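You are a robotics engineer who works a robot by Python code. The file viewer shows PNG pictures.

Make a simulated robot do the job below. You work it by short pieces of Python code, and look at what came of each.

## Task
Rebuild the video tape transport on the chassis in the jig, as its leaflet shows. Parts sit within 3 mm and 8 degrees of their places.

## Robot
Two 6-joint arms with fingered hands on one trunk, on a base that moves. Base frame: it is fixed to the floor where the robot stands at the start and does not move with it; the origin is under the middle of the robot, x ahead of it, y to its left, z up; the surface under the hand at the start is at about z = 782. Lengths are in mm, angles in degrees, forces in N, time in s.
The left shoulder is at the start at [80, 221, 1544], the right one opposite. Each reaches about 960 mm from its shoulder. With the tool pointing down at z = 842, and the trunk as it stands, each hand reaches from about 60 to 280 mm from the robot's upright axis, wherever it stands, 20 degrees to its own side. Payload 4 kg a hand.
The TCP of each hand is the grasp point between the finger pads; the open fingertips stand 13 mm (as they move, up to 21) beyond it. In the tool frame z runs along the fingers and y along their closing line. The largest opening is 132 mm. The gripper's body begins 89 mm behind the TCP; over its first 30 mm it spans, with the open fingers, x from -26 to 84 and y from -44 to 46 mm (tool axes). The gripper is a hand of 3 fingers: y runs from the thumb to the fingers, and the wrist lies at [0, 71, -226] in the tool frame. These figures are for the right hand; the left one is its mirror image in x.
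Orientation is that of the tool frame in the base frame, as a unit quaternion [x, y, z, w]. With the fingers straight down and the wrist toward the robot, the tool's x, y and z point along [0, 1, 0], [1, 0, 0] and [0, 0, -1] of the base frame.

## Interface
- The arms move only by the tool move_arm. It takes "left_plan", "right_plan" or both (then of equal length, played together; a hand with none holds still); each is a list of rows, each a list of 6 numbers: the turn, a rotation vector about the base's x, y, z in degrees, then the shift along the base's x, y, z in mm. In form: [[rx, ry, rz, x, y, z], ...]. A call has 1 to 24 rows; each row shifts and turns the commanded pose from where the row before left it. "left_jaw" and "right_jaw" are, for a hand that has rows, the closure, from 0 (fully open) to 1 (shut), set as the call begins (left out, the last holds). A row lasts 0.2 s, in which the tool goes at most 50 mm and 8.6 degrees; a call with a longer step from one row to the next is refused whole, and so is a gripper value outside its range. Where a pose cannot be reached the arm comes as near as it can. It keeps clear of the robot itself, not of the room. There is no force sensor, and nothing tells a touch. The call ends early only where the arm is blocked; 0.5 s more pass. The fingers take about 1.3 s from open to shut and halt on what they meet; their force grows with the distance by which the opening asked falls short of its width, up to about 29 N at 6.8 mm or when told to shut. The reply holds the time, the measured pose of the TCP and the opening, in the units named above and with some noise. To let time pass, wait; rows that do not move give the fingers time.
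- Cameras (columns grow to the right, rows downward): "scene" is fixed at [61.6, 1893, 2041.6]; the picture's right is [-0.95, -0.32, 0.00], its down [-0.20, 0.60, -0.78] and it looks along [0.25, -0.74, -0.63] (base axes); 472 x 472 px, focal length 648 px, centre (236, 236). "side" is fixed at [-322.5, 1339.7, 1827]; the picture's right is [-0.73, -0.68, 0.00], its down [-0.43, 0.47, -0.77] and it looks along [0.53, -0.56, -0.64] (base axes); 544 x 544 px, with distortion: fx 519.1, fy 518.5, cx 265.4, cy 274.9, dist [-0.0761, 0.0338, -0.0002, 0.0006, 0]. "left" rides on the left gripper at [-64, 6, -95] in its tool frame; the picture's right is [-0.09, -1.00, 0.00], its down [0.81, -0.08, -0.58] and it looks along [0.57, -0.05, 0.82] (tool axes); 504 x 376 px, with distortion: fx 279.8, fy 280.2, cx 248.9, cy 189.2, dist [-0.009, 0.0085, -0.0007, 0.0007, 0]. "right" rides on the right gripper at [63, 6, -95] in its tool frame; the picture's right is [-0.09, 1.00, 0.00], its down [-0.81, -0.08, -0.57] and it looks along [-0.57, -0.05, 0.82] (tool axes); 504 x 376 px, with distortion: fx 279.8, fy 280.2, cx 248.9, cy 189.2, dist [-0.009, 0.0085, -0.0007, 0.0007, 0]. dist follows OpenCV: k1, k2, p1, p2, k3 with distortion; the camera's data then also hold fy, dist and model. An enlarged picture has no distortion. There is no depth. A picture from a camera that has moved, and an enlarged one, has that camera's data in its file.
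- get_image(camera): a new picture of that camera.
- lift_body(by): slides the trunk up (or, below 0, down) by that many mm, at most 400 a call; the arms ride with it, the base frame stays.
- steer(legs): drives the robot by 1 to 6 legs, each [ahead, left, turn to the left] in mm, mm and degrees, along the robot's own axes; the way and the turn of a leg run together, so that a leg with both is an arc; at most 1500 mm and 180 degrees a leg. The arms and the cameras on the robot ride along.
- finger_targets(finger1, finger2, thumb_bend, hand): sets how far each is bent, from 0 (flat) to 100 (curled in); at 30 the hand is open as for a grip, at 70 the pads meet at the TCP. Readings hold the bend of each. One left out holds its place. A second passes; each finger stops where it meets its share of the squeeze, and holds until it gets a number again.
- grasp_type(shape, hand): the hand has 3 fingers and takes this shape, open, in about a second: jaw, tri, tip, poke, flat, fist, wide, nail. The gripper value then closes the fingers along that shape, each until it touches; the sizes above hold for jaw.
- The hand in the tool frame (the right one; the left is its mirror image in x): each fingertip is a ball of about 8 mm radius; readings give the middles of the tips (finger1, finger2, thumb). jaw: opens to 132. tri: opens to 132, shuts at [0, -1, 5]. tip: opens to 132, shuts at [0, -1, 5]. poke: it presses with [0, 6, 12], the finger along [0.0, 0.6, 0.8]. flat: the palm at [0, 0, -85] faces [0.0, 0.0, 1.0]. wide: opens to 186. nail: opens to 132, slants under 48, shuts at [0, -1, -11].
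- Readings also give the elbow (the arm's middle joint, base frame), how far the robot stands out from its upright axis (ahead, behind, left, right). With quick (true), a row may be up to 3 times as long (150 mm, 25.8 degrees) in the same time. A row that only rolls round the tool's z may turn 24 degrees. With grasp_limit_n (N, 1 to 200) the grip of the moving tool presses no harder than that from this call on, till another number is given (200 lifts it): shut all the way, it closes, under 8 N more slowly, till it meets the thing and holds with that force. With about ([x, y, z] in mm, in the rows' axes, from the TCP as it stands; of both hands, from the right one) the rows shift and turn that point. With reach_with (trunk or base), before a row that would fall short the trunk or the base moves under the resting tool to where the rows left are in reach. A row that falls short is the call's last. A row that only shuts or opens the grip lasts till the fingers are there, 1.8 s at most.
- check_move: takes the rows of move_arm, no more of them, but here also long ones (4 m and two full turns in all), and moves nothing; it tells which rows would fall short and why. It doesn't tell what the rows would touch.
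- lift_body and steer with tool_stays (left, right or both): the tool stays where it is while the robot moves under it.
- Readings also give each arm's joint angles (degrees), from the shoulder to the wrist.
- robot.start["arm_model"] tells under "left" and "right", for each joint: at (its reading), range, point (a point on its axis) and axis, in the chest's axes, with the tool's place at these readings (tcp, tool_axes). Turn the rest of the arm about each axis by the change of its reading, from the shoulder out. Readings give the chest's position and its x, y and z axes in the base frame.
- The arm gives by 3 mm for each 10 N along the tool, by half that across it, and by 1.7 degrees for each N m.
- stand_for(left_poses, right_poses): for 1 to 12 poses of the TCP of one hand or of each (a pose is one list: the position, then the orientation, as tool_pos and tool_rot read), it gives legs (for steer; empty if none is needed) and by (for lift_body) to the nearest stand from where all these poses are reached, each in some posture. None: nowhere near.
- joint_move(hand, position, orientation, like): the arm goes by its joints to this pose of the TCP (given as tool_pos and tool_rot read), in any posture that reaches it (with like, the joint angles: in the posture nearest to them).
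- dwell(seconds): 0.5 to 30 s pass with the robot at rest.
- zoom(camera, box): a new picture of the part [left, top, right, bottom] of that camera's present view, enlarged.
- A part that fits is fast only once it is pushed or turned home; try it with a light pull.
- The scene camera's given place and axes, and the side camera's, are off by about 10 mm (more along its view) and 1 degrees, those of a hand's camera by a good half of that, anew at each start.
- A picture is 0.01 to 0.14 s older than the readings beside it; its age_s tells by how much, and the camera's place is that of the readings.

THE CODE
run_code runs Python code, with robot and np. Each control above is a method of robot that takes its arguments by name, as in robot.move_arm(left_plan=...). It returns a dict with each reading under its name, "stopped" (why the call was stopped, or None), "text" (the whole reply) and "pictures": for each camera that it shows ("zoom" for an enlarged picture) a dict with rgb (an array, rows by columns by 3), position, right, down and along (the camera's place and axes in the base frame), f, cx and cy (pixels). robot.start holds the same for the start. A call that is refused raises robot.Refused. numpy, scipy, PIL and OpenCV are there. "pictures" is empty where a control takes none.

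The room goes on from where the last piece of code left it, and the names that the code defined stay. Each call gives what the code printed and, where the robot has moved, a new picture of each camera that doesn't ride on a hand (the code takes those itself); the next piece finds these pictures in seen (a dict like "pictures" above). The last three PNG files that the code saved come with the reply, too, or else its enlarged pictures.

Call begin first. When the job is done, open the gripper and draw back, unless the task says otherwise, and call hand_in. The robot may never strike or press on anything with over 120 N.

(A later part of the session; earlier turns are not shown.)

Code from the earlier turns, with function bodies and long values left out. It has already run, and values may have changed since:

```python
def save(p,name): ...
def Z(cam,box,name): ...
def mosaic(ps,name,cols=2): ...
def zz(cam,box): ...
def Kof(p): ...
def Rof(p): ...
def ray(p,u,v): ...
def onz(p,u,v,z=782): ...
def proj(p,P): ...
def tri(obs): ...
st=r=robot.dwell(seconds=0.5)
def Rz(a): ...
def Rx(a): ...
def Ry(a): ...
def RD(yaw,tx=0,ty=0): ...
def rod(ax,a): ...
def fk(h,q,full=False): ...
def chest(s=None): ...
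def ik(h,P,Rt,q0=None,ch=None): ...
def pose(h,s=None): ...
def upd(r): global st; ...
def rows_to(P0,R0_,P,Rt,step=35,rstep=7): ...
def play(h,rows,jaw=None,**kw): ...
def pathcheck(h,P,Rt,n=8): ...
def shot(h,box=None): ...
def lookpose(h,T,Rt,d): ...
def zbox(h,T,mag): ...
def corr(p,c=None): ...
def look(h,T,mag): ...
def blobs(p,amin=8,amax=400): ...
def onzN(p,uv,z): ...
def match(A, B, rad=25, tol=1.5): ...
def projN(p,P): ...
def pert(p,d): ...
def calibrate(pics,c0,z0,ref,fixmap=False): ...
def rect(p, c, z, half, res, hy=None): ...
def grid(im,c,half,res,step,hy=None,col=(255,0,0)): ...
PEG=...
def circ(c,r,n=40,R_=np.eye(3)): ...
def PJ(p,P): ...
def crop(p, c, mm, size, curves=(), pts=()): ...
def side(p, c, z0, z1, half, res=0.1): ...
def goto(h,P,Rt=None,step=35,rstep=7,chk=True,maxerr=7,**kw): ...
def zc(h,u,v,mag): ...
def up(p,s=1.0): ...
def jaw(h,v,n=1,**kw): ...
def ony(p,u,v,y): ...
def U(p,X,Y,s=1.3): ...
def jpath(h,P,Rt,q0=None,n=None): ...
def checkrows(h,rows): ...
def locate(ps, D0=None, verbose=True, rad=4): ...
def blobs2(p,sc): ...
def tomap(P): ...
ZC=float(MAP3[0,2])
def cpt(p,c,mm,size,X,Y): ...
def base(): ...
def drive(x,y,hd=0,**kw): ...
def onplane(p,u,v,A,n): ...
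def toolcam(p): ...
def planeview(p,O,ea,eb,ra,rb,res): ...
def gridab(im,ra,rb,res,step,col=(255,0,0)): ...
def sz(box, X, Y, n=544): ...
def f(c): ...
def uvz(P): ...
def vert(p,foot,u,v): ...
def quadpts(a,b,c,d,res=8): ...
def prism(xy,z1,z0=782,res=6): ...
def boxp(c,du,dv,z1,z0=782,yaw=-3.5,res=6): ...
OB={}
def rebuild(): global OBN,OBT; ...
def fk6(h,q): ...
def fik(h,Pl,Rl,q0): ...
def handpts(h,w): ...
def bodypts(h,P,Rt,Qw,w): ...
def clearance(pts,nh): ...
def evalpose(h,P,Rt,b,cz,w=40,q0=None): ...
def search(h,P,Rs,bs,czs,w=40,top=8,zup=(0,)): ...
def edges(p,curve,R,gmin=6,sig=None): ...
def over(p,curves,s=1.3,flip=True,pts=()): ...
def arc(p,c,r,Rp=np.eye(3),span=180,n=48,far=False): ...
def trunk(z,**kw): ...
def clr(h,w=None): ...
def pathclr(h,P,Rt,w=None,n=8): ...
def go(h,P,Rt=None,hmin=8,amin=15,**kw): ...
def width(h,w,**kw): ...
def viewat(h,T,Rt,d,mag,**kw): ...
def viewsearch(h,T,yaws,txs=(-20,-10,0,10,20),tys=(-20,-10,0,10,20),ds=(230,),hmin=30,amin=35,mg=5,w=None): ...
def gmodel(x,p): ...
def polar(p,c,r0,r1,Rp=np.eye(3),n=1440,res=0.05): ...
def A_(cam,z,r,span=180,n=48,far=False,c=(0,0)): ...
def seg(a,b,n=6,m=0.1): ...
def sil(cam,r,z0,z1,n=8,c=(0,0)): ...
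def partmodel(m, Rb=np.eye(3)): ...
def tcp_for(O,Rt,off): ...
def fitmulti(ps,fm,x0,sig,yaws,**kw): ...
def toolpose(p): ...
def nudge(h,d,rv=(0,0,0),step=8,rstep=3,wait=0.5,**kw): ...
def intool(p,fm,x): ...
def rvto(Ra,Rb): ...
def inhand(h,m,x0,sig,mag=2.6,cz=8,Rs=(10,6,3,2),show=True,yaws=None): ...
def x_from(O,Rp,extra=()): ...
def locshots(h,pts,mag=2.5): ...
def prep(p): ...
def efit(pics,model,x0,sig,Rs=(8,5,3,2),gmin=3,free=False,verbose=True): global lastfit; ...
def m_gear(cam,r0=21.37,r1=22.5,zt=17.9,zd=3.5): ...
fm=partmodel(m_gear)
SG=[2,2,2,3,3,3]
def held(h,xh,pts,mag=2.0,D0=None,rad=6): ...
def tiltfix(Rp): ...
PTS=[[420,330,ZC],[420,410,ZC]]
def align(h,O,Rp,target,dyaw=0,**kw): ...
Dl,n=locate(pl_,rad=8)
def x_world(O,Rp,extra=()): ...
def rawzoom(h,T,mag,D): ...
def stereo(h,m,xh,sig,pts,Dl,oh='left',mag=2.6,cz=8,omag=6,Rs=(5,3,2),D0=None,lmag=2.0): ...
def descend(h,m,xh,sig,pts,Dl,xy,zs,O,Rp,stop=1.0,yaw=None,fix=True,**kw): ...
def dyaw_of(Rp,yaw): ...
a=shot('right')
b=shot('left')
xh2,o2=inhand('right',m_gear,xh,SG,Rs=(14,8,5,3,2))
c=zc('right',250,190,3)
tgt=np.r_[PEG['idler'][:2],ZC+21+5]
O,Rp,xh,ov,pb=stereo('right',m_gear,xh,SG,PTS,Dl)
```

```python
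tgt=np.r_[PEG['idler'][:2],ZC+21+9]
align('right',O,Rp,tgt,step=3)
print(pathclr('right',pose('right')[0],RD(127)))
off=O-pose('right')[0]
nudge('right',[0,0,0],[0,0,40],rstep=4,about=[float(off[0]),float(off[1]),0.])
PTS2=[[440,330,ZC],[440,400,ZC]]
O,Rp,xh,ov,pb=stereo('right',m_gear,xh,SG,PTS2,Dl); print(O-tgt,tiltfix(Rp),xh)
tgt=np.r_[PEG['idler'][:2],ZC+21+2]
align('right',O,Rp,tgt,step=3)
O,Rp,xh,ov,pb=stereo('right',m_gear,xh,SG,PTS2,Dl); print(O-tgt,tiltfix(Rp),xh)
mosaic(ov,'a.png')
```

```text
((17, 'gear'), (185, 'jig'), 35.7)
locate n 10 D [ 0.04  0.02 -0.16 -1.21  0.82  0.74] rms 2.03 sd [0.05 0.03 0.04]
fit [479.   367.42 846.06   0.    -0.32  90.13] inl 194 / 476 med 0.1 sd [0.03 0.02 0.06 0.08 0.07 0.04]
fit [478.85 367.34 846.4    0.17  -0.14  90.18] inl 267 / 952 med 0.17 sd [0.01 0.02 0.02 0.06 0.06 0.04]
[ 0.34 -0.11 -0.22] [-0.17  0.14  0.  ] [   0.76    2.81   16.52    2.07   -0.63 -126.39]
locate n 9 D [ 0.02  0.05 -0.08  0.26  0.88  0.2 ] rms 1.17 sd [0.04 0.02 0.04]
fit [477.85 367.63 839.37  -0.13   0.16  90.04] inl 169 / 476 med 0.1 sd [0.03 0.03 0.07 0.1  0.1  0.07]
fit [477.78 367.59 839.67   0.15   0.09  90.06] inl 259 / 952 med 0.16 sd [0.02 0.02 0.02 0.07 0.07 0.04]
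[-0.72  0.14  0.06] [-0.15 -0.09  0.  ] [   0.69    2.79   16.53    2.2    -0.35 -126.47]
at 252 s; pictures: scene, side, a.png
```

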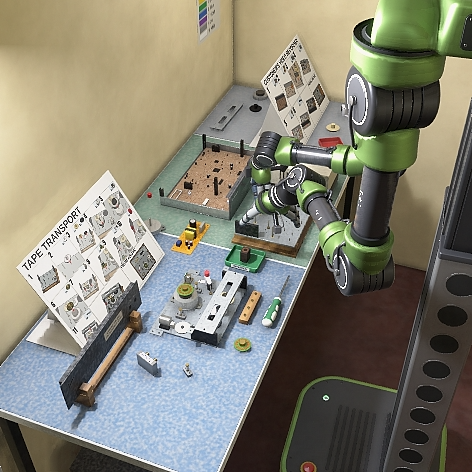

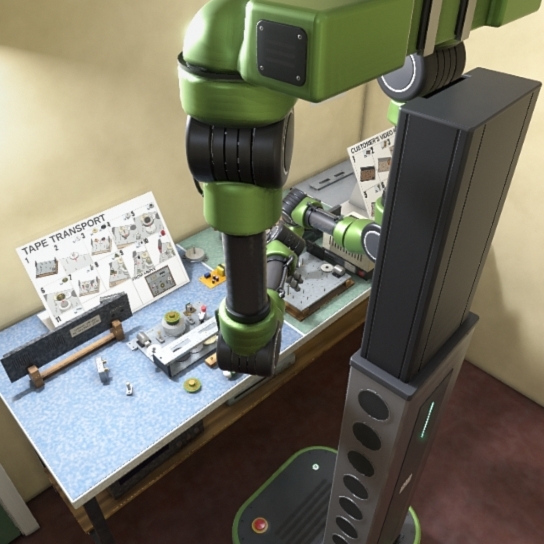

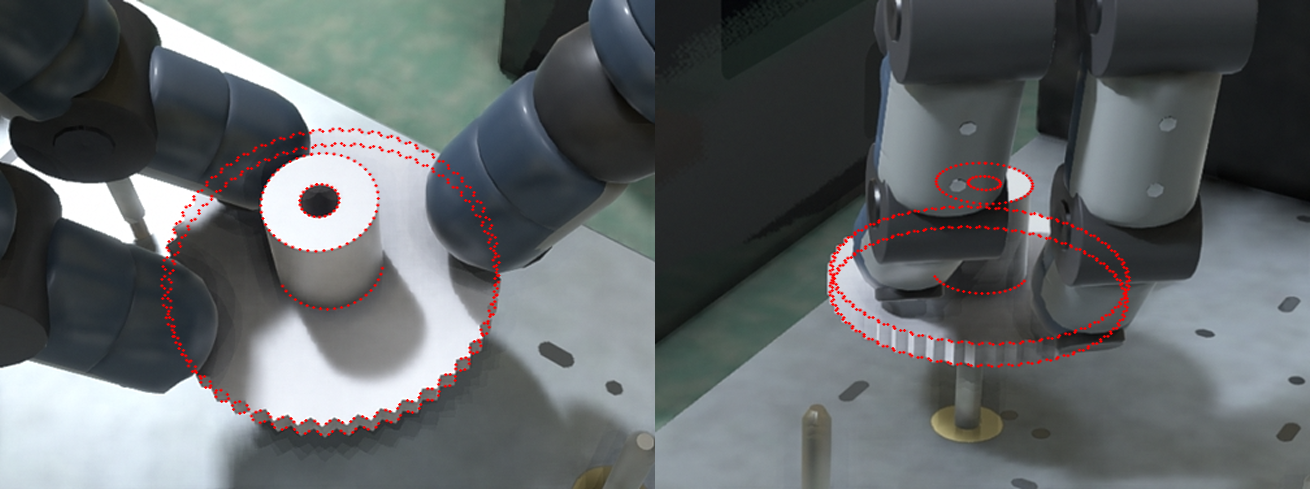

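```python
O,Rp,xh,ov=descend('right',m_gear,xh,SG,PTS2,Dl,np.array(PEG['idler'][:2])+[0.1,0.1],ZC+np.array([22,16,8,1.0]),O,Rp)
mosaic(ov,'a.png')
```

```text
locate n 9 D [-0.1  -0.07 -0.2  -1.02  0.19 -0.08] rms 1.08 sd [0.04 0.02 0.04]
fit [478.5  368.04 837.56  -0.15   0.18  90.05] inl 177 / 476 med 0.1 sd [0.03 0.03 0.07 0.09 0.1  0.06]
fit [478.42 367.99 837.85   0.07   0.17  90.07] inl 272 / 952 med 0.16 sd [0.02 0.02 0.02 0.07 0.07 0.05]
>> z-ZC 21.24 err [-0.19  0.44 -0.76] tilt [-0.07 -0.17] slip [ 0.01 -0.01  0.    0.02 -0.12  0.  ]
locate n 10 D [ 0.08 -0.07 -0.23 -0.32  2.25  0.47] rms 2.49 sd [0.04 0.02 0.04]
fit [478.61 367.32 833.07   0.2   -1.04  90.11] inl 205 / 476 med 0.09 sd [0.03 0.02 0.06 0.08 0.07 0.05]
fit [478.53 367.23 833.43   0.39  -1.1   90.04] inl 269 / 952 med 0.18 sd [0.02 0.02 0.02 0.06 0.08 0.05]
>> z-ZC 16.82 err [-0.08 -0.32  0.82] tilt [-0.39  1.1 ] slip [-0.01  0.04 -0.11 -0.05  0.89 -0.02]
locate n 10 D [ 0.   -0.12 -0.1  -1.46  1.33  0.48] rms 1.99 sd [0.03 0.01 0.04]
fit [478.97 367.69 825.12   0.09  -0.14  90.11] inl 210 / 476 med 0.09 sd [0.02 0.02 0.05 0.08 0.07 0.04]
fit [478.93 367.63 825.43   0.35  -0.32  90.03] inl 323 / 952 med 0.18 sd [0.01 0.02 0.02 0.06 0.06 0.04]
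>> z-ZC 8.81 err [0.32 0.08 0.81] tilt [-0.35  0.32] slip [-0.03  0.26 -0.04  0.13  0.54  0.  ]
locate n 8 D [ 0.01  0.14 -0.21 -1.16 -0.27 -0.44] rms 1.16 sd [0.02 0.01 0.04]
fit [478.23 367.49 816.5   -0.64   0.52  90.09] inl 189 / 476 med 0.12 sd [0.03 0.02 0.06 0.07 0.07 0.04]
fit [478.15 367.44 816.91  -0.25   0.33  90.12] inl 282 / 952 med 0.14 sd [0.02 0.02 0.02 0.07 0.06 0.04]
>> z-ZC 0.30 err [-0.46 -0.1  -0.7 ] tilt [ 0.25 -0.33] slip [-0.03 -0.06 -0.05 -0.14 -0.18  0.11]
at 258 s; pictures: scene, side, a.png
```

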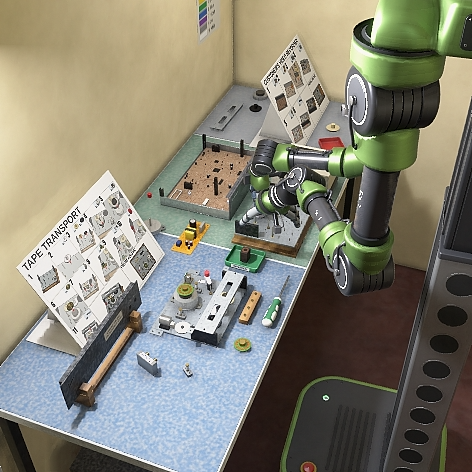

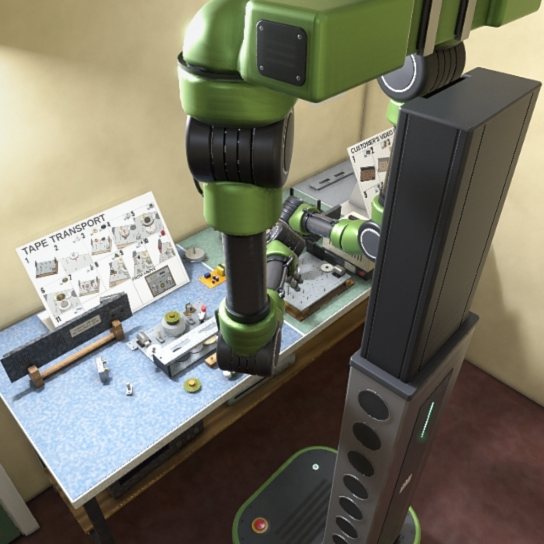

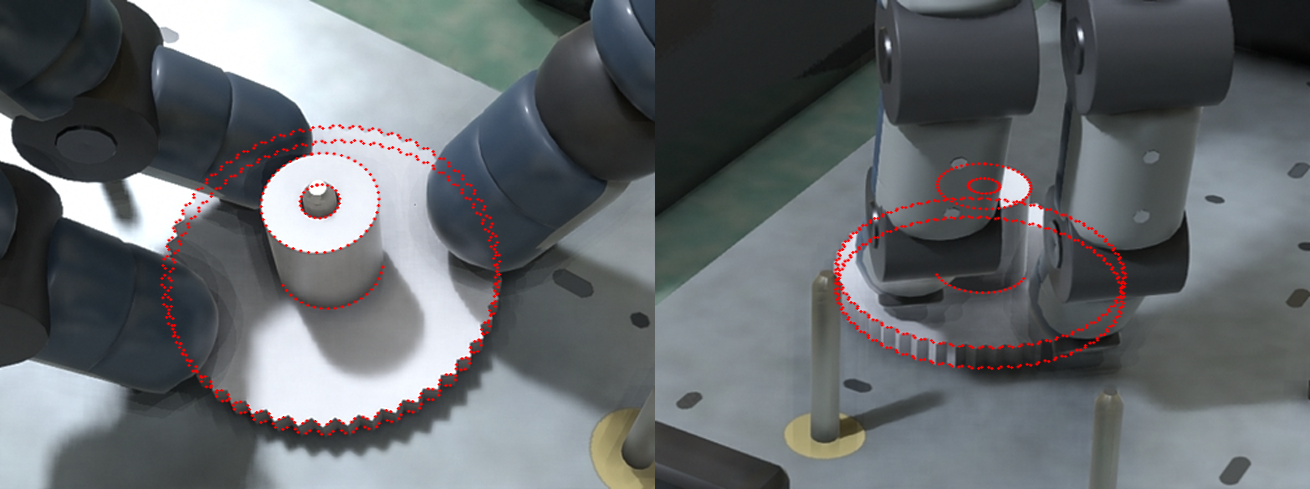

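```python
width('right',40,grasp_limit_n=200); upd(robot.dwell(seconds=0.7)); print(st['right_gripper_width'],st['right_fingertips'])
nudge('right',[0,0,8],step=3)
pb=rawzoom('left',O+[0,0,8],6,Dl); xg,_=efit([pb],fm,x_world(O,Rp),SG,Rs=(5,3,2)); print(xg[:3]-np.r_[PEG['idler'][:2],ZC])
mosaic([up(zc('right',250,190,2),1.3),up(pb,1.3)],'a.png')
```

```text
40.8 [[11.7, 28.2, 4.5], [-13.0, 27.9, 4.6], [0.2, -28.6, 3.8]]
fit [478.33 367.95 817.15  -0.18   0.16  91.  ] inl 156 / 476 med 0.14 sd [0.13 0.3  0.2  0.07 0.07 0.09]
[-0.18  0.51  0.54]
at 261 s; pictures: scene, side, a.png
```

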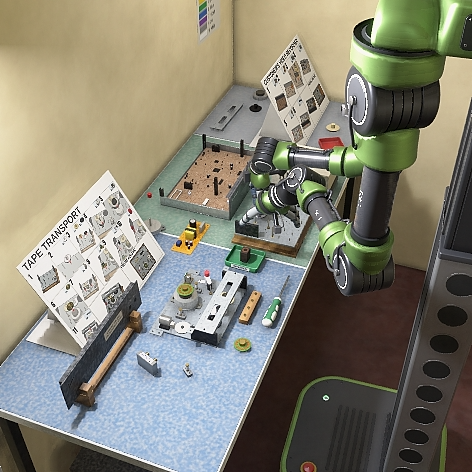

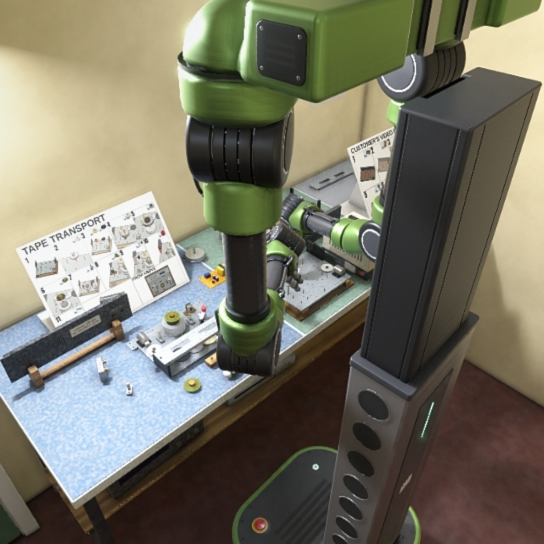

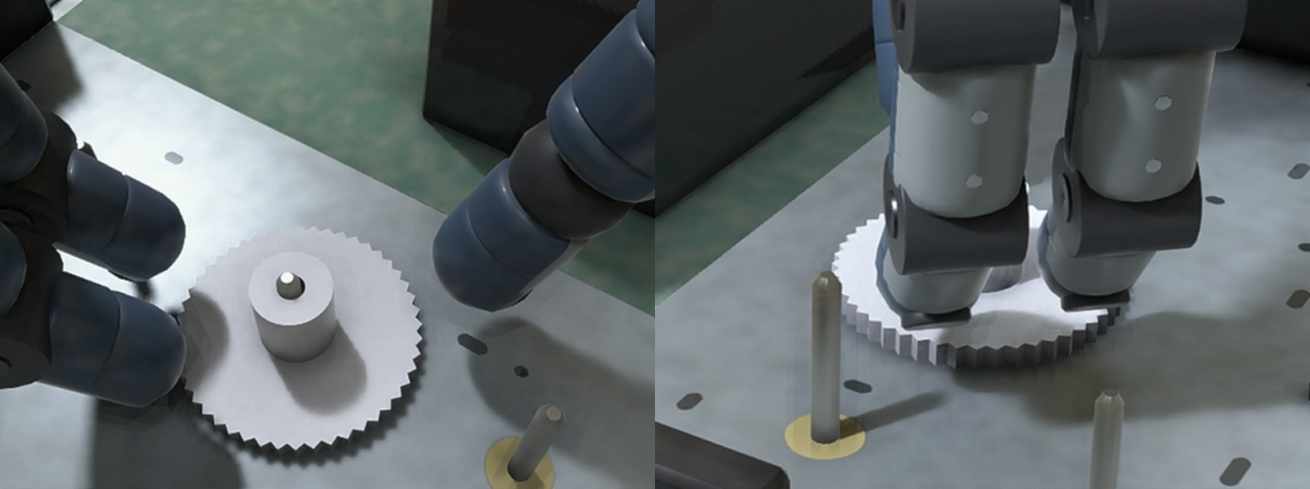

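```python
nudge('right',[0,0,40],step=10,wait=0)
print(go('right',[470,365,930],RD(87)))
Rp_=RD(25,-25,0); print(go('right',[465,370,925],Rp_)); upd(robot.dwell(seconds=0.5))
prof=[]
for w_ in (60,40,28,16,8):
    width('right',w_); upd(robot.dwell(seconds=0.5))
    P,Rt=toolpose(corr(shot('right')))
    q=rawzoom('left',P+Rt@[0,0,-15],3.2,Dl)
    a=planeview(q,P,Rt[:,1],Rt[:,2],(-75,0),(-70,25),0.2); b=planeview(q,P+Rt[:,0]*12,Rt[:,1],Rt[:,2],(0,75),(-70,25),0.2)
    im=np.concatenate([a,b],1); im=(255*(im/255.)**0.7).astype(np.uint8)
    prof.append(gridab(im,(-75,75),(-70,25),0.2,10)); print(w_,st['right_gripper_width'],st['right_fingertips'])
mosaic(prof,'a.png',2)
```

```text
((41, 'gear'), (210, 'jig'), 23.1)
((70, 'gear'), (249, 'jig'), 9.2)
60 59.7 [[12.2, 37.1, 5.2], [-11.9, 36.3, 5.4], [-0.2, -38.9, 3.5]]
40 40.0 [[12.1, 28.6, 4.9], [-11.9, 28.3, 5.1], [-0.1, -29.3, 3.6]]
28 28.7 [[12.0, 21.7, 5.3], [-11.7, 22.6, 5.2], [-1.0, -23.6, 4.0]]
16 17.1 [[11.7, 15.5, 4.8], [-11.9, 15.6, 5.8], [-0.1, -17.3, 4.6]]
8 8.1 [[11.7, 12.3, 4.5], [-11.8, 11.4, 4.8], [-0.1, -12.8, 4.2]]
at 275 s; pictures: scene, side, a.png
```

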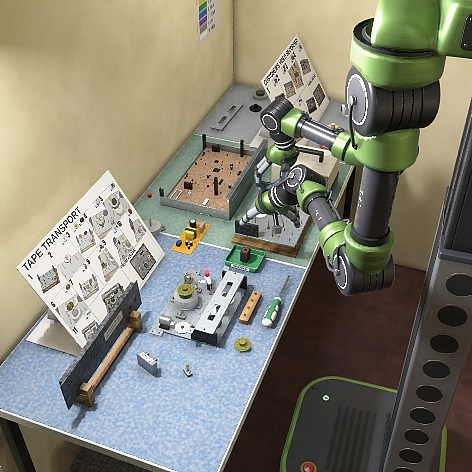

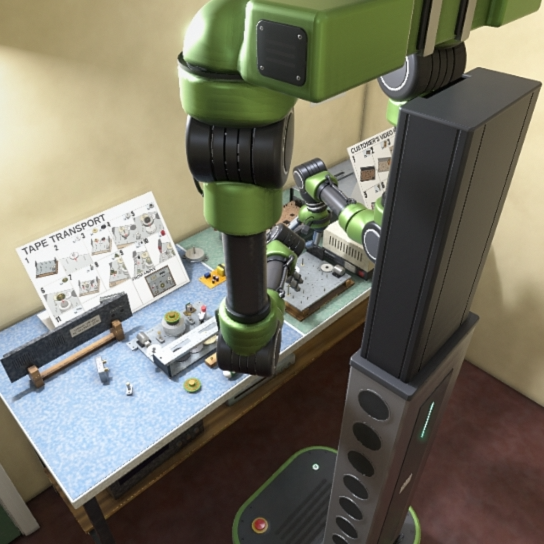

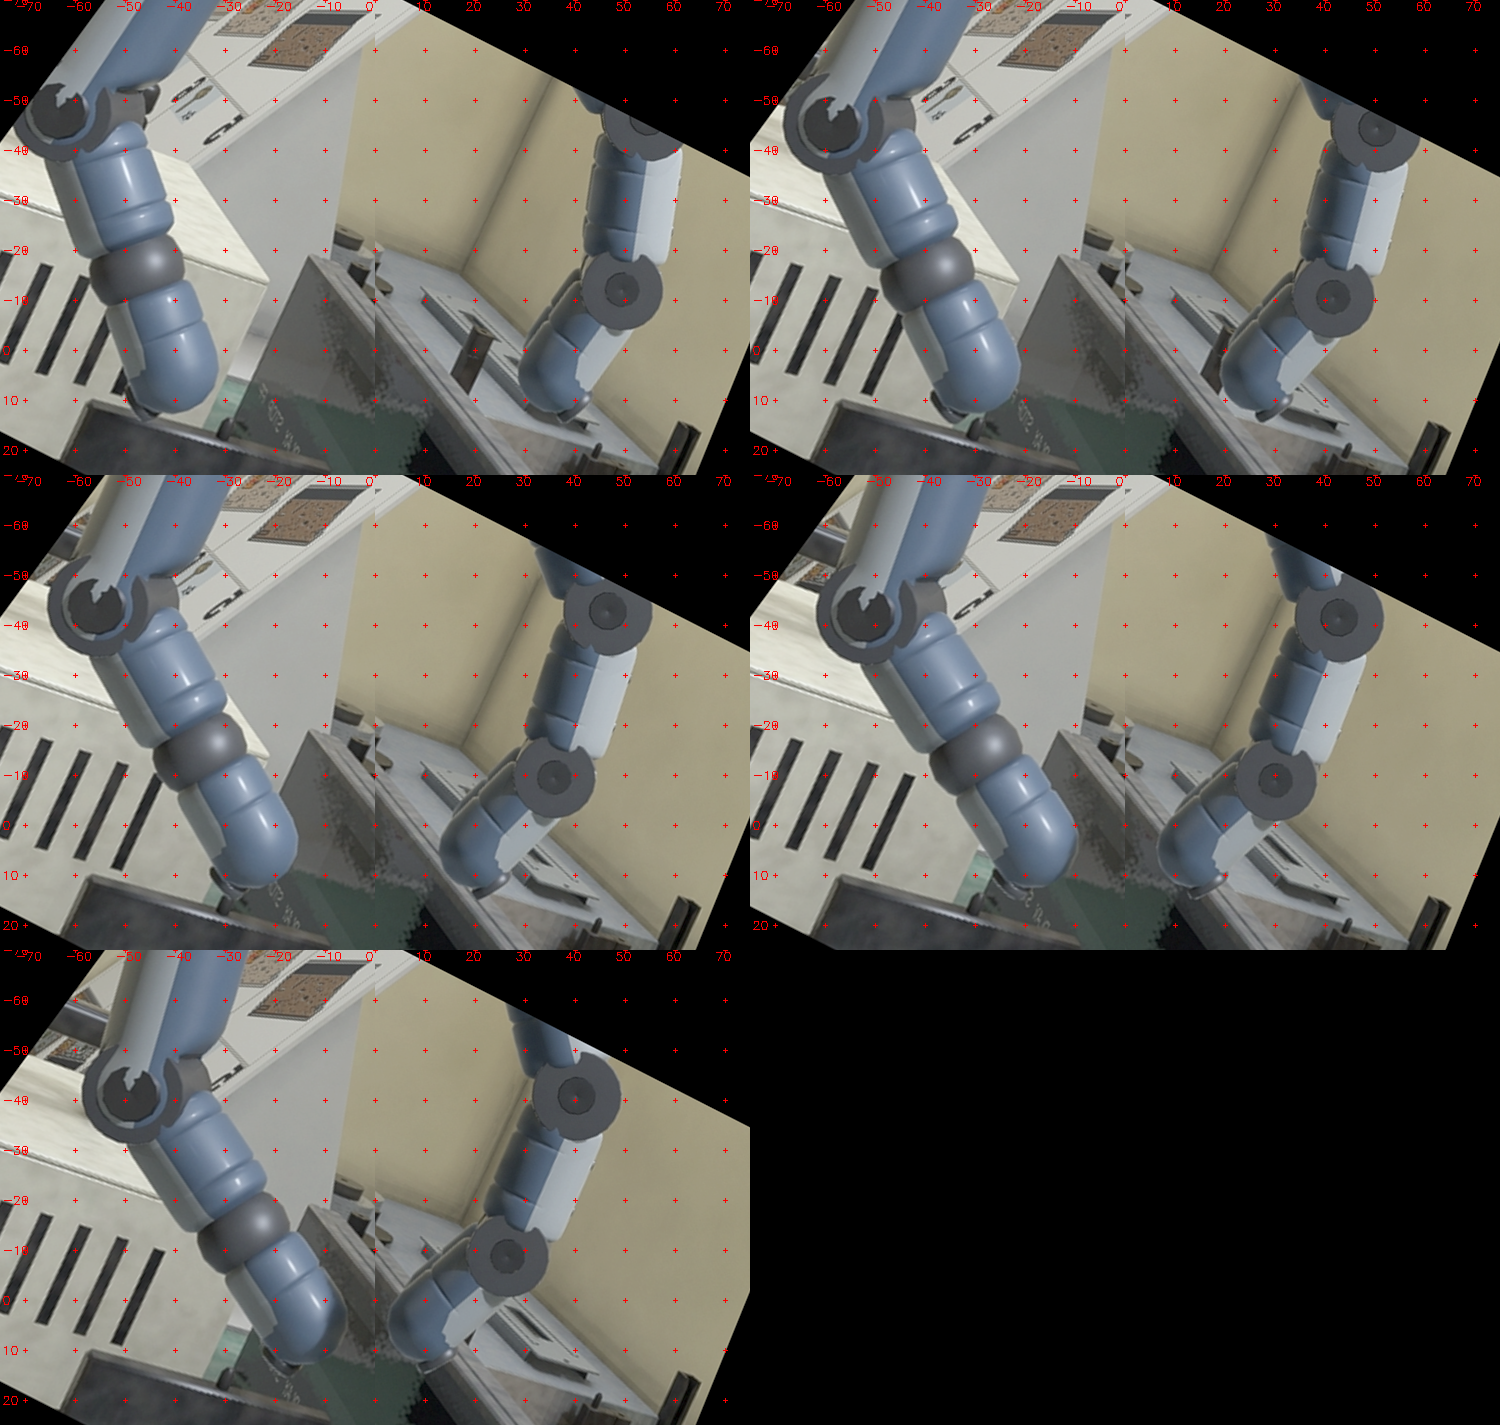

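```python
def handpts(h,w):
    sx=1 if h=='right' else -1; P=[]
    def chain(pts,n=5):
        for a,b in zip(pts[:-1],pts[1:]):
            for t in np.linspace(0,1,n): P.append(np.array(a)*(1-t)+np.array(b)*t)
    I=lambda v:float(np.interp(w,[8,28,60,132],v))
    for x in(-12,12): chain([(x,w/2+8,5.5,8.5),(x,I([26,35.5,49,76]),I([-9,-10,-11.5,-15]),9),(x,I([40,46,54,66]),I([-41,-43,-46,-49]),10),(x,30,-95,13)])
    chain([(0,-(w/2+8.5),5,9),(0,-I([26,35,47,73]),-15,10),(0,-I([49,56,63,72]),I([-41,-43,-47,-51]),11),(0,-30,-95,14)])
    chain([(0,0,-125,46),(0,15,-160,50),(0,71,-226,56)]); chain([(sx*68,6,-102,21),(sx*55,6,-135,20)],3)
    return np.array(P)
def park(h,z=1110):
    b=base(); s=1 if h=='left' else -1
    P,Rt=pose(h)
    Pt=np.array([b[0]+420,b[1]+s*300,z+st['chest position'][2]-1545]); Rk=RD(-s*100,0,s*10)
    return go(h,Pt,Rk)
print(go('right',[450,380,1000],RD(80)))
print(go('left',[420,760,1040],RD(-135,0,20)))
print(park('left'),park('right'))
OB['redtray']=boxp((350,-150),100,100,803); rebuild()
Rs=[(y,RD(y)) for y in (60,75,90,105,120)]
_=search('right',[371,-272,805],Rs,[(x,y,0) for x in (-100,-50,0) for y in (-50,0,80)],(1545,),w=30,zup=(0,60,160),top=6)
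```

```text
((80, 'gear'), (272, 'jig'), 5.3)
((88, 'ref'), (275, 'ref'), 19.3)
((185, 'ref'), (348, 'ref'), 13.3) ((159, 'jig'), (309, 'jig'), 8.9)
54 90 (-100, 80, 0) 1545 [  9.   7.  64. -43. -70. -84.] 45.0 (27, 'redtray') (133, 'leaf2')
54 90 (-50, 80, 0) 1545 [ 10.  -1.  73. -42. -70. -86.] 44.6 (27, 'redtray') (133, 'leaf2')
54 90 (0, 80, 0) 1545 [ 12.  -9.  81. -42. -69. -87.] 45.6 (27, 'redtray') (133, 'leaf2')
54 120 (-100, -50, 0) 1545 [-10.   1.  71. -42. -63. -94.] 51.5 (27, 'redtray') (127, 'wall')
54 120 (-100, 0, 0) 1545 [  -2.    1.   71.  -42.  -58. -100.] 56.5 (27, 'redtray') (163, 'leaf2')
54 120 (-100, 80, 0) 1545 [  11.    2.   70.  -39.  -50. -111.] 60.6 (27, 'redtray') (163, 'leaf2')
at 283 s; pictures: scene, side
```

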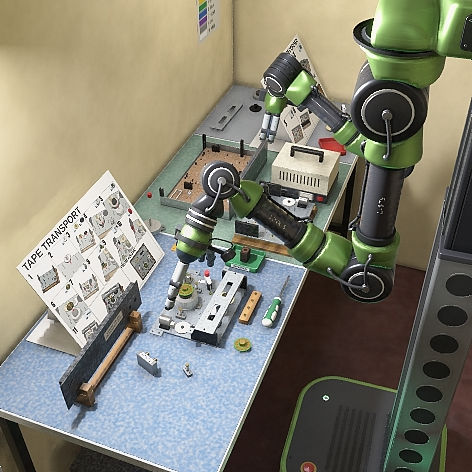

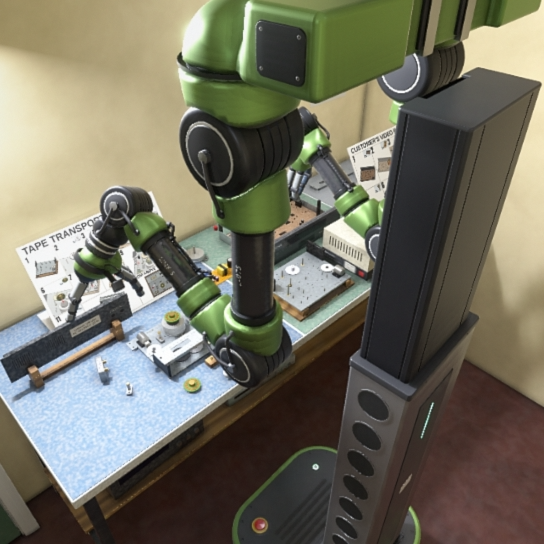

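```python
width('right',90)
drive(-50,50)
BE=[371,-272,792]; be=[]
print(go('right',[330,-260,1000],RD(90,0,0)))
be.append(viewat('right',BE,RD(90,0,15),230,4.5))
be.append(viewat('right',BE,RD(55,-5,-15),230,4.5))
be.append(viewat('right',BE,RD(115,-15,-15),230,4.5))
mosaic([up(p,1.3) for p in be]+[up(shot('right'),1.3)],'a.png')
```

```text
base [-57.6  68.8  -0.4] [-53.2, 64.5, 1543.4]
((148, 'wall'), (237, 'wall'), 14.0)
((81, 'redtray'), (162, 'leaf2'), 17.1)
((50, 'redtray'), (173, 'leaf2'), 19.0)
((50, 'redtray'), (96, 'wall'), 24.5)
at 297 s; pictures: scene, side, a.png
```

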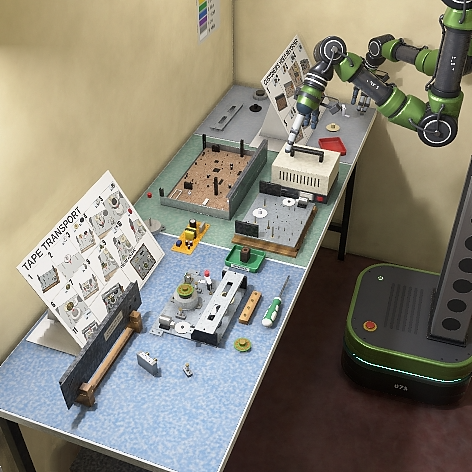

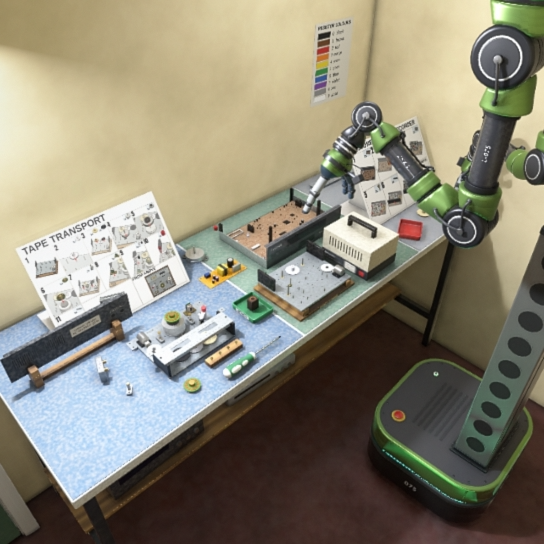

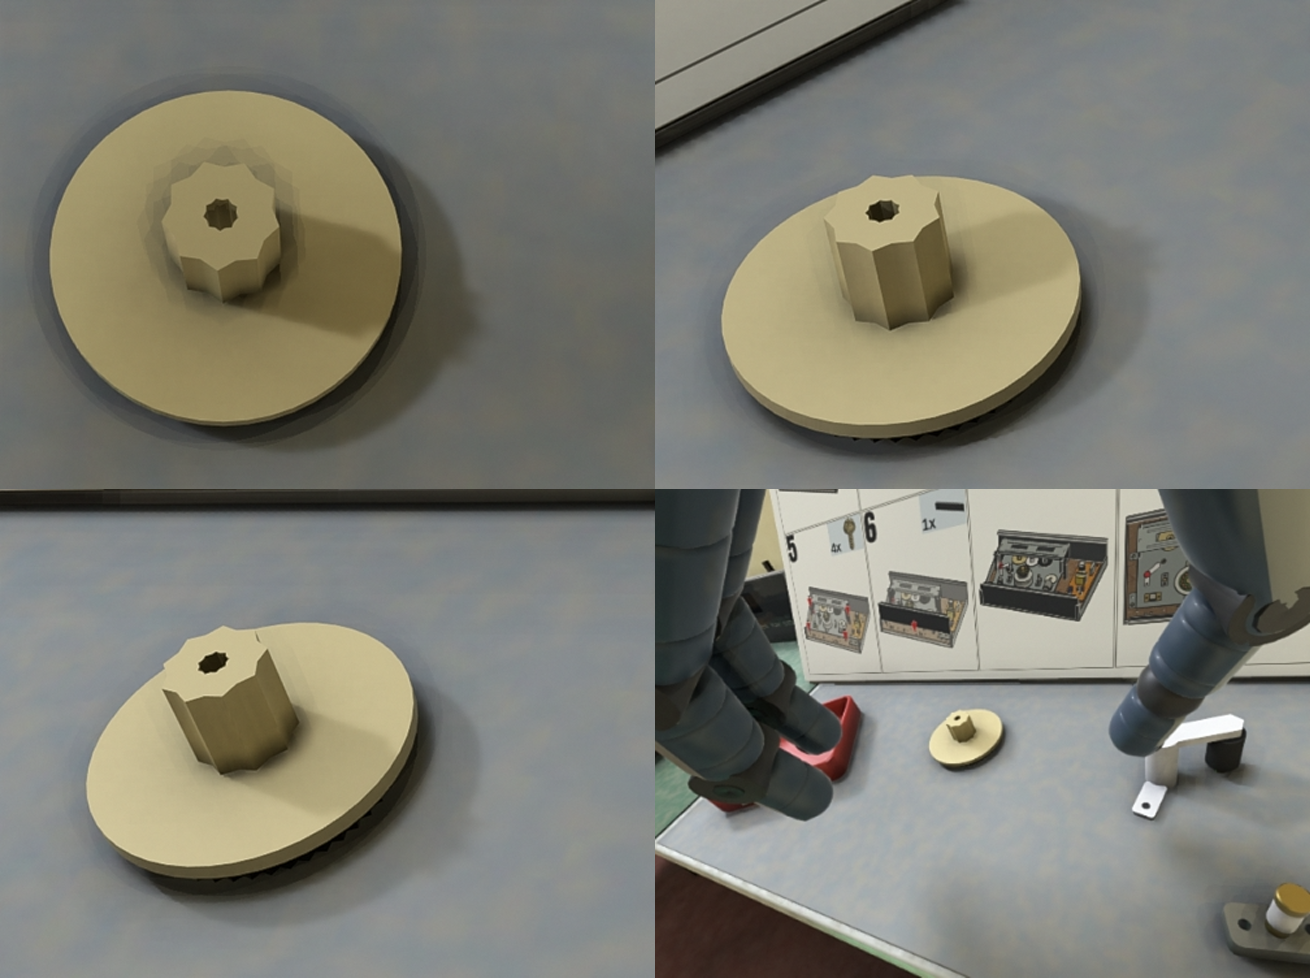

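```python
top=tri([U(be[0],220,214),U(be[1],883,211),U(be[2],213,663)]); print(top)
tip=onz(*U(be[0],219,271),top[0][2])-top[0]; y0=np.degrees(np.arctan2(tip[1],tip[0])); print(np.linalg.norm(tip),y0)
def star(r1,r0,z,n,m=3,cam=None,span=180):
    pt=lambda a,r:[r*np.cos(a),r*np.sin(a),z]; cs=[]; d=2*np.pi/n
    for k in range(n):
        cs+=[seg(pt(k*d,r1),pt((k+.5)*d,r0),m,0.25),seg(pt((k+.5)*d,r0),pt((k+1)*d,r1),m,0.25)]
    return cs
def m_reel(cam,R=25,zt=23,zd=8,zb=5.5,r1=8,r0=6.6):
    return [A_(cam,zd,R,n=90),A_(cam,zb,R,70,30)]+star(r1,r0,zt,8)+star(2.35,2.35*r0/r1,zt,8,2)
fr=partmodel(m_reel)
x,ps=efit(be,fr,[top[0][0],top[0][1],top[0][2]-23,0,0,y0,25,23,8,5.5,8,6.6],[1,1,1,0,0,3,1,0,1,1,.5,.5],Rs=(8,5,3,2),free=True)
BEIGE=x.copy()
mosaic([over(p,fr(x,p)+[arc(p,x[:3],22.5,span=60)]) for p in ps],'a.png')
PI=[345,-412,800]; pi_=[]
width('right',50)
for o in viewsearch('right',[320,-420,795],(40,60,90,120),txs=(-15,0,15),tys=(-10,10,20),ds=(240,)): print(o)
```

```text
(array([ 371.89, -258.17,  805.25]), array([0.42, 0.84, 0.75]))
8.178669651204999 172.05058242551578
fit [ 372.04 -258.39  782.08    0.      0.    172.54   24.84   23.      8.58    6.08    8.01    6.85] inl 387 / 600 med 0.08 sd [0.5  0.38 0.59 0.44 0.09 0.06]
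(40, -15, -10, 240, -39, 46, (66, 'wall'), (107, 'wall'), 30.9)
(40, 0, -10, 240, -54, 45, (88, 'wall'), (164, 'wall'), 18.5)
(40, 0, 10, 240, -57, 25, (48, 'wall'), (82, 'wall'), 5.6)
(40, 15, -10, 240, -68, 48, (110, 'redtray'), (168, 'leaf2'), 7.1)
(60, 0, -10, 240, -34, 45, (49, 'wall'), (144, 'wall'), 37.3)
(60, 15, -10, 240, -48, 48, (81, 'wall'), (213, 'wall'), 25.5)
(60, 15, 10, 240, -64, 30, (65, 'wall'), (150, 'leaf2'), 10.9)
(60, 15, 20, 240, -79, 23, (53, 'wall'), (103, 'leaf2'), 6.2)
(90, 15, 10, 240, -34, 30, (39, 'wall'), (177, 'wall'), 37.2)
(90, 15, 20, 240, -49, 23, (43, 'wall'), (170, 'leaf2'), 27.3)
(120, 15, 20, 240, -19, 23, (35, 'wall'), (175, 'wall'), 44.8)
at 299 s; pictures: scene, side, a.png
```

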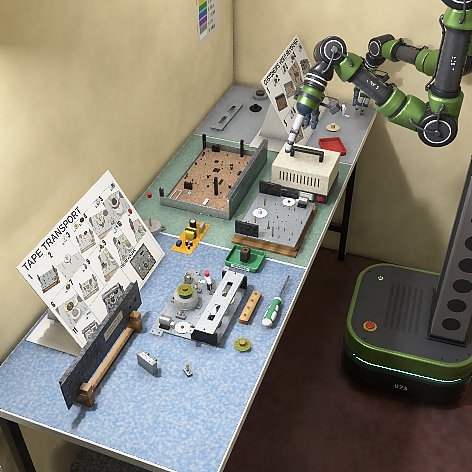

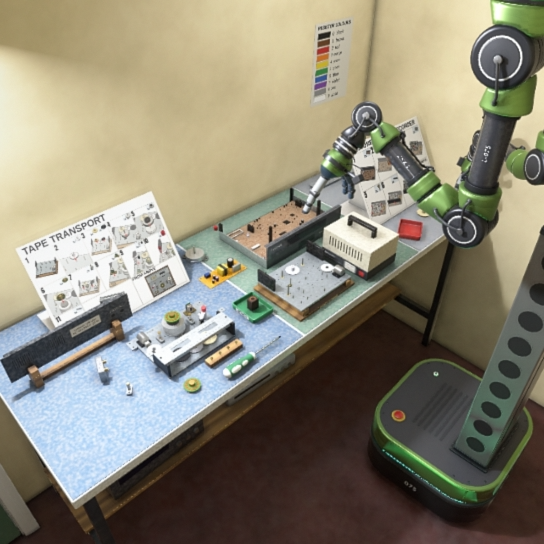

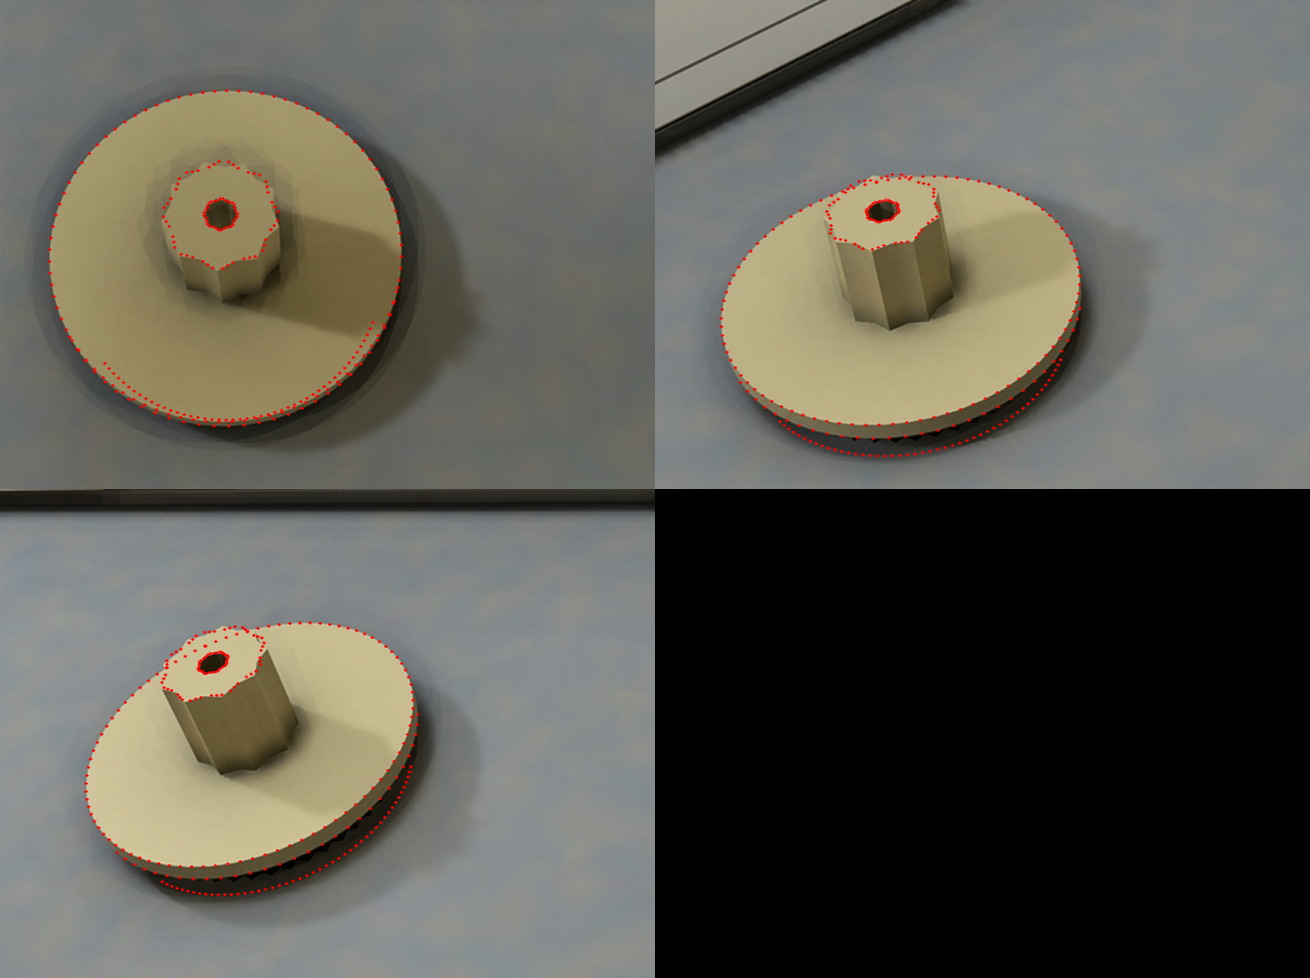

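```python
def m_reel(cam,R=24.95,zt=23,zd=8.5,zb=6,r1=8.03,r0=6.87):
    return [A_(cam,zd,R,n=90),A_(cam,zb,R,70,30)]+star(r1,r0,zt,8)+star(2.35,2.35*r0/r1,zt,8,2)
fr=partmodel(m_reel)
def approach(h,m,x,Rg,off,hs=(25,10,0),mag=2.6,cz=8,sig=(2,2,2,0,0,3),Rs=(12,7,4,2),minin=40,oc=(0,0,0),zfix=None):
    # off: where the part's point oc should lie in the tool frame
    f_=partmodel(m); ovs=[]
    def meas(x):
        O,Rp=f_.PR(x); p=corr(look(h,O+Rp@[0,0,cz],mag)); x,_=efit([p],f_,x,np.r_[sig,np.zeros(len(x)-6)],Rs=Rs); ovs.append(over(p,f_(x,p)))
        if lastfit['inl']<minin: mosaic(ovs+[up(shot(h),1.3)],'a.png'); raise Exception('weak fit')
        return p,x
    for dz in hs:
        p,x=meas(x); P,Rt=toolpose(p); O,Rp=f_.PR(x)
        d=tcp_for(O+Rp@np.array(oc),Rg,off)+[0,0,dz]-P; print('   move',d,rvto(Rt,Rg))
        nudge(h,d,rvto(Rt,Rg))
    p,x=meas(x); O,Rp=intool(p,f_,x); print('in tool',O+Rp@np.array(oc))
    return x,x_from(O,Rp,x[6:]),ovs
width('right',30)
Rg=RD(90); x=BEIGE[:6].copy()
Pg=tcp_for(x[:3],Rg,[0,3,24])
print(go('right',Pg+[-10,0,100],Rg)); print(go('right',Pg+[0,0,50],Rg)); upd(robot.dwell(seconds=0.5))
x,xh,ovs=approach('right',m_reel,x,Rg,[0,3,24],cz=12,mag=2.3)
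mosaic(ovs,'a.png')
```

```text
((85, 'wall'), (116, 'wall'), 28.4)
((51, 'redtray'), (158, 'leaf2'), 29.0)
fit [ 371.63 -258.89  782.25    0.      0.    168.92] inl 121 / 200 med 0.1 sd [0.05 0.02 0.1  1.45]
   move [  0.72  -0.17 -26.41] [-0.31  0.05 -0.12]
fit [ 372.23 -258.06  780.92    0.      0.    156.42] inl 110 / 200 med 0.09 sd [0.04 0.02 0.08 1.19]
   move [  0.91  -0.43 -15.79] [ 0.21  0.05 -0.27]
fit [ 372.79 -257.47  781.14    0.      0.    151.3 ] inl 104 / 200 med 0.08 sd [0.03 0.02 0.07 1.15]
   move [ 0.18  1.   -9.04] [0.25 0.01 0.34]
fit [ 373.71 -258.88  780.97    0.      0.    149.99] inl 75 / 200 med 0.14 sd [0.04 0.02 0.07 1.08]
in tool [ 0.67  2.62 24.55]
at 308 s; pictures: scene, side, a.png
```

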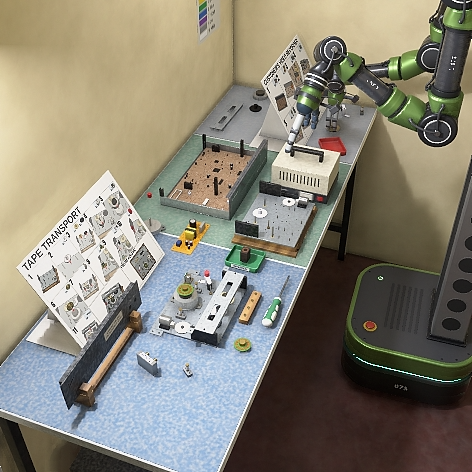

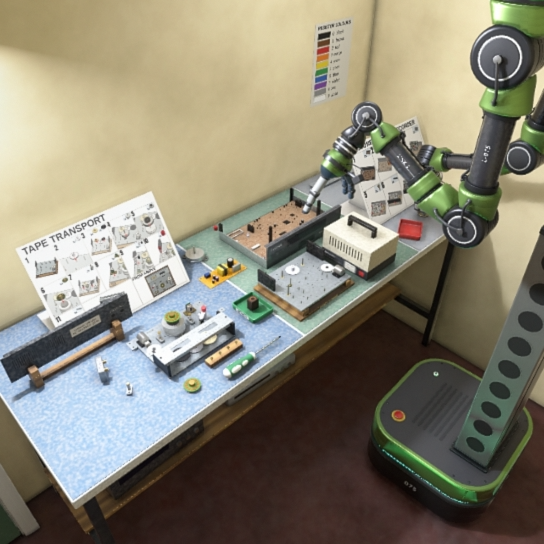

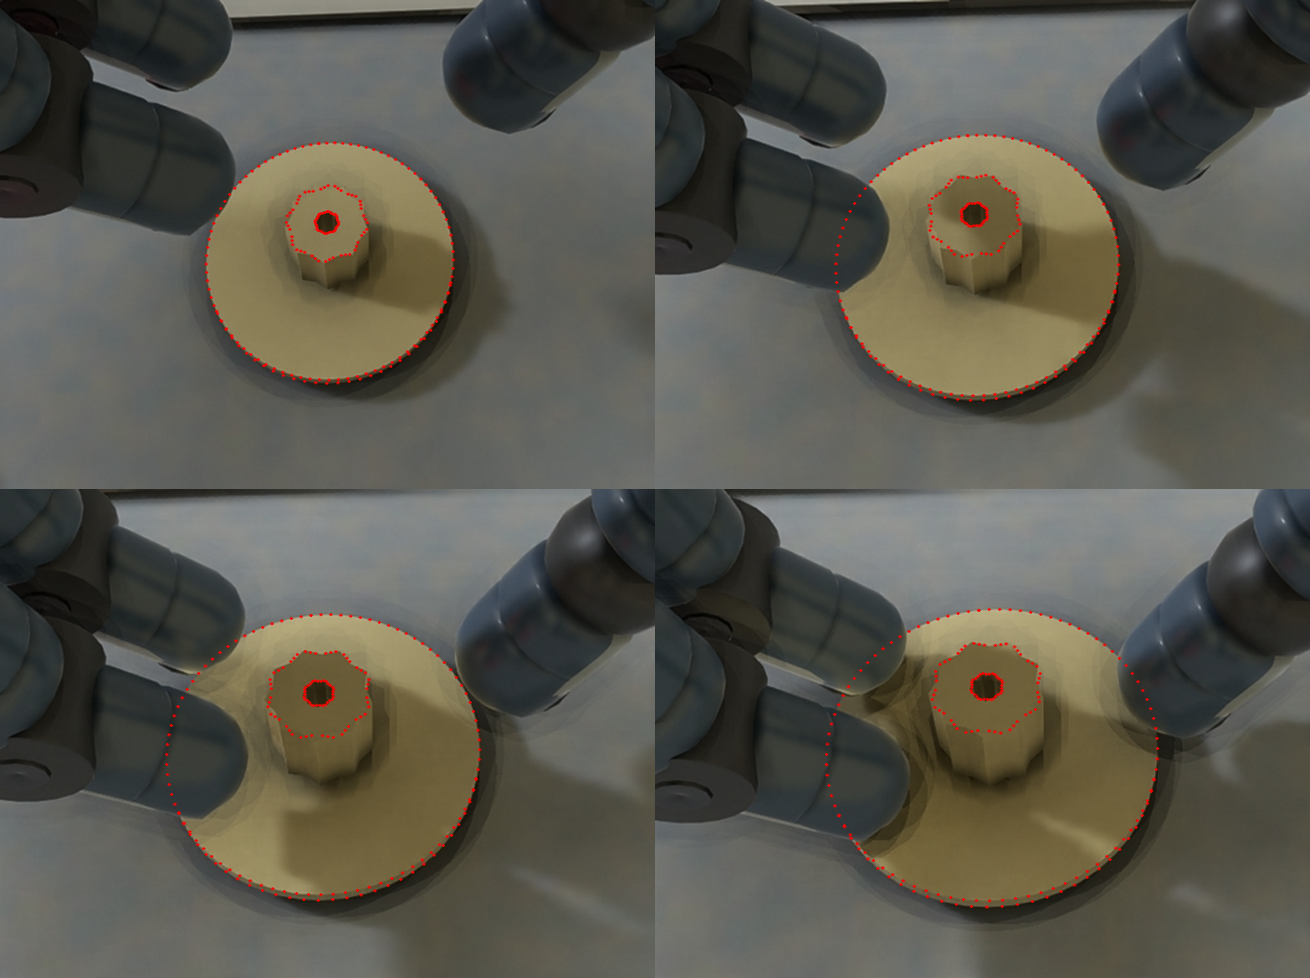

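```python
x[5]=BEIGE[5]
x,xh,ovs=approach('right',m_reel,x,Rg,[-0.2,2.8,24],hs=(0,),cz=12,mag=2.3,sig=(1,1,1,0,0,0.3),Rs=(5,3,2))
width('right',6,grasp_limit_n=7); jaw('right',1-6/132,n=3); print(st['right_gripper_width'],st['right_fingertips'])
xh,o1=inhand('right',m_reel,xh,[2,2,2,3,3,2],mag=2.3,cz=12,Rs=(8,5,3,2))
upd(robot.dwell(seconds=3)); print(st['right_gripper_width'],st['right_fingertips'])
xh,o2=inhand('right',m_reel,xh,[2,2,2,3,3,2],mag=2.3,cz=12,Rs=(5,3,2))
mosaic([ovs[-1],o1,o2],'a.png')
```

```text
fit [ 373.74 -258.9   780.9     0.      0.    172.58] inl 91 / 200 med 0.09 sd [0.03 0.02 0.07 0.29]
   move [-0.77 -0.04 -0.6 ] [-0.35  0.17 -0.13]
fit [ 373.01 -258.73  780.99    0.      0.    172.63] inl 88 / 200 med 0.09 sd [0.03 0.02 0.07 0.3 ]
in tool [-0.17  2.14 24.19]
8.7 [[12.5, 11.7, 4.8], [-12.2, 10.3, 5.3], [0.5, -10.6, 2.8]]
fit [-0.53  2.15 23.58  1.69  0.83 -6.45] inl 78 / 200 med 0.16 sd [0.05 0.04 0.08 0.17 0.1  0.78]
9.1 [[12.5, 11.7, 4.8], [-11.8, 11.0, 4.2], [0.5, -10.6, 2.8]]
fit [-0.65  2.01 23.36  1.75  1.3  -6.22] inl 69 / 200 med 0.15 sd [0.05 0.04 0.08 0.15 0.11 0.8 ]
at 314 s; pictures: scene, side, a.png
```

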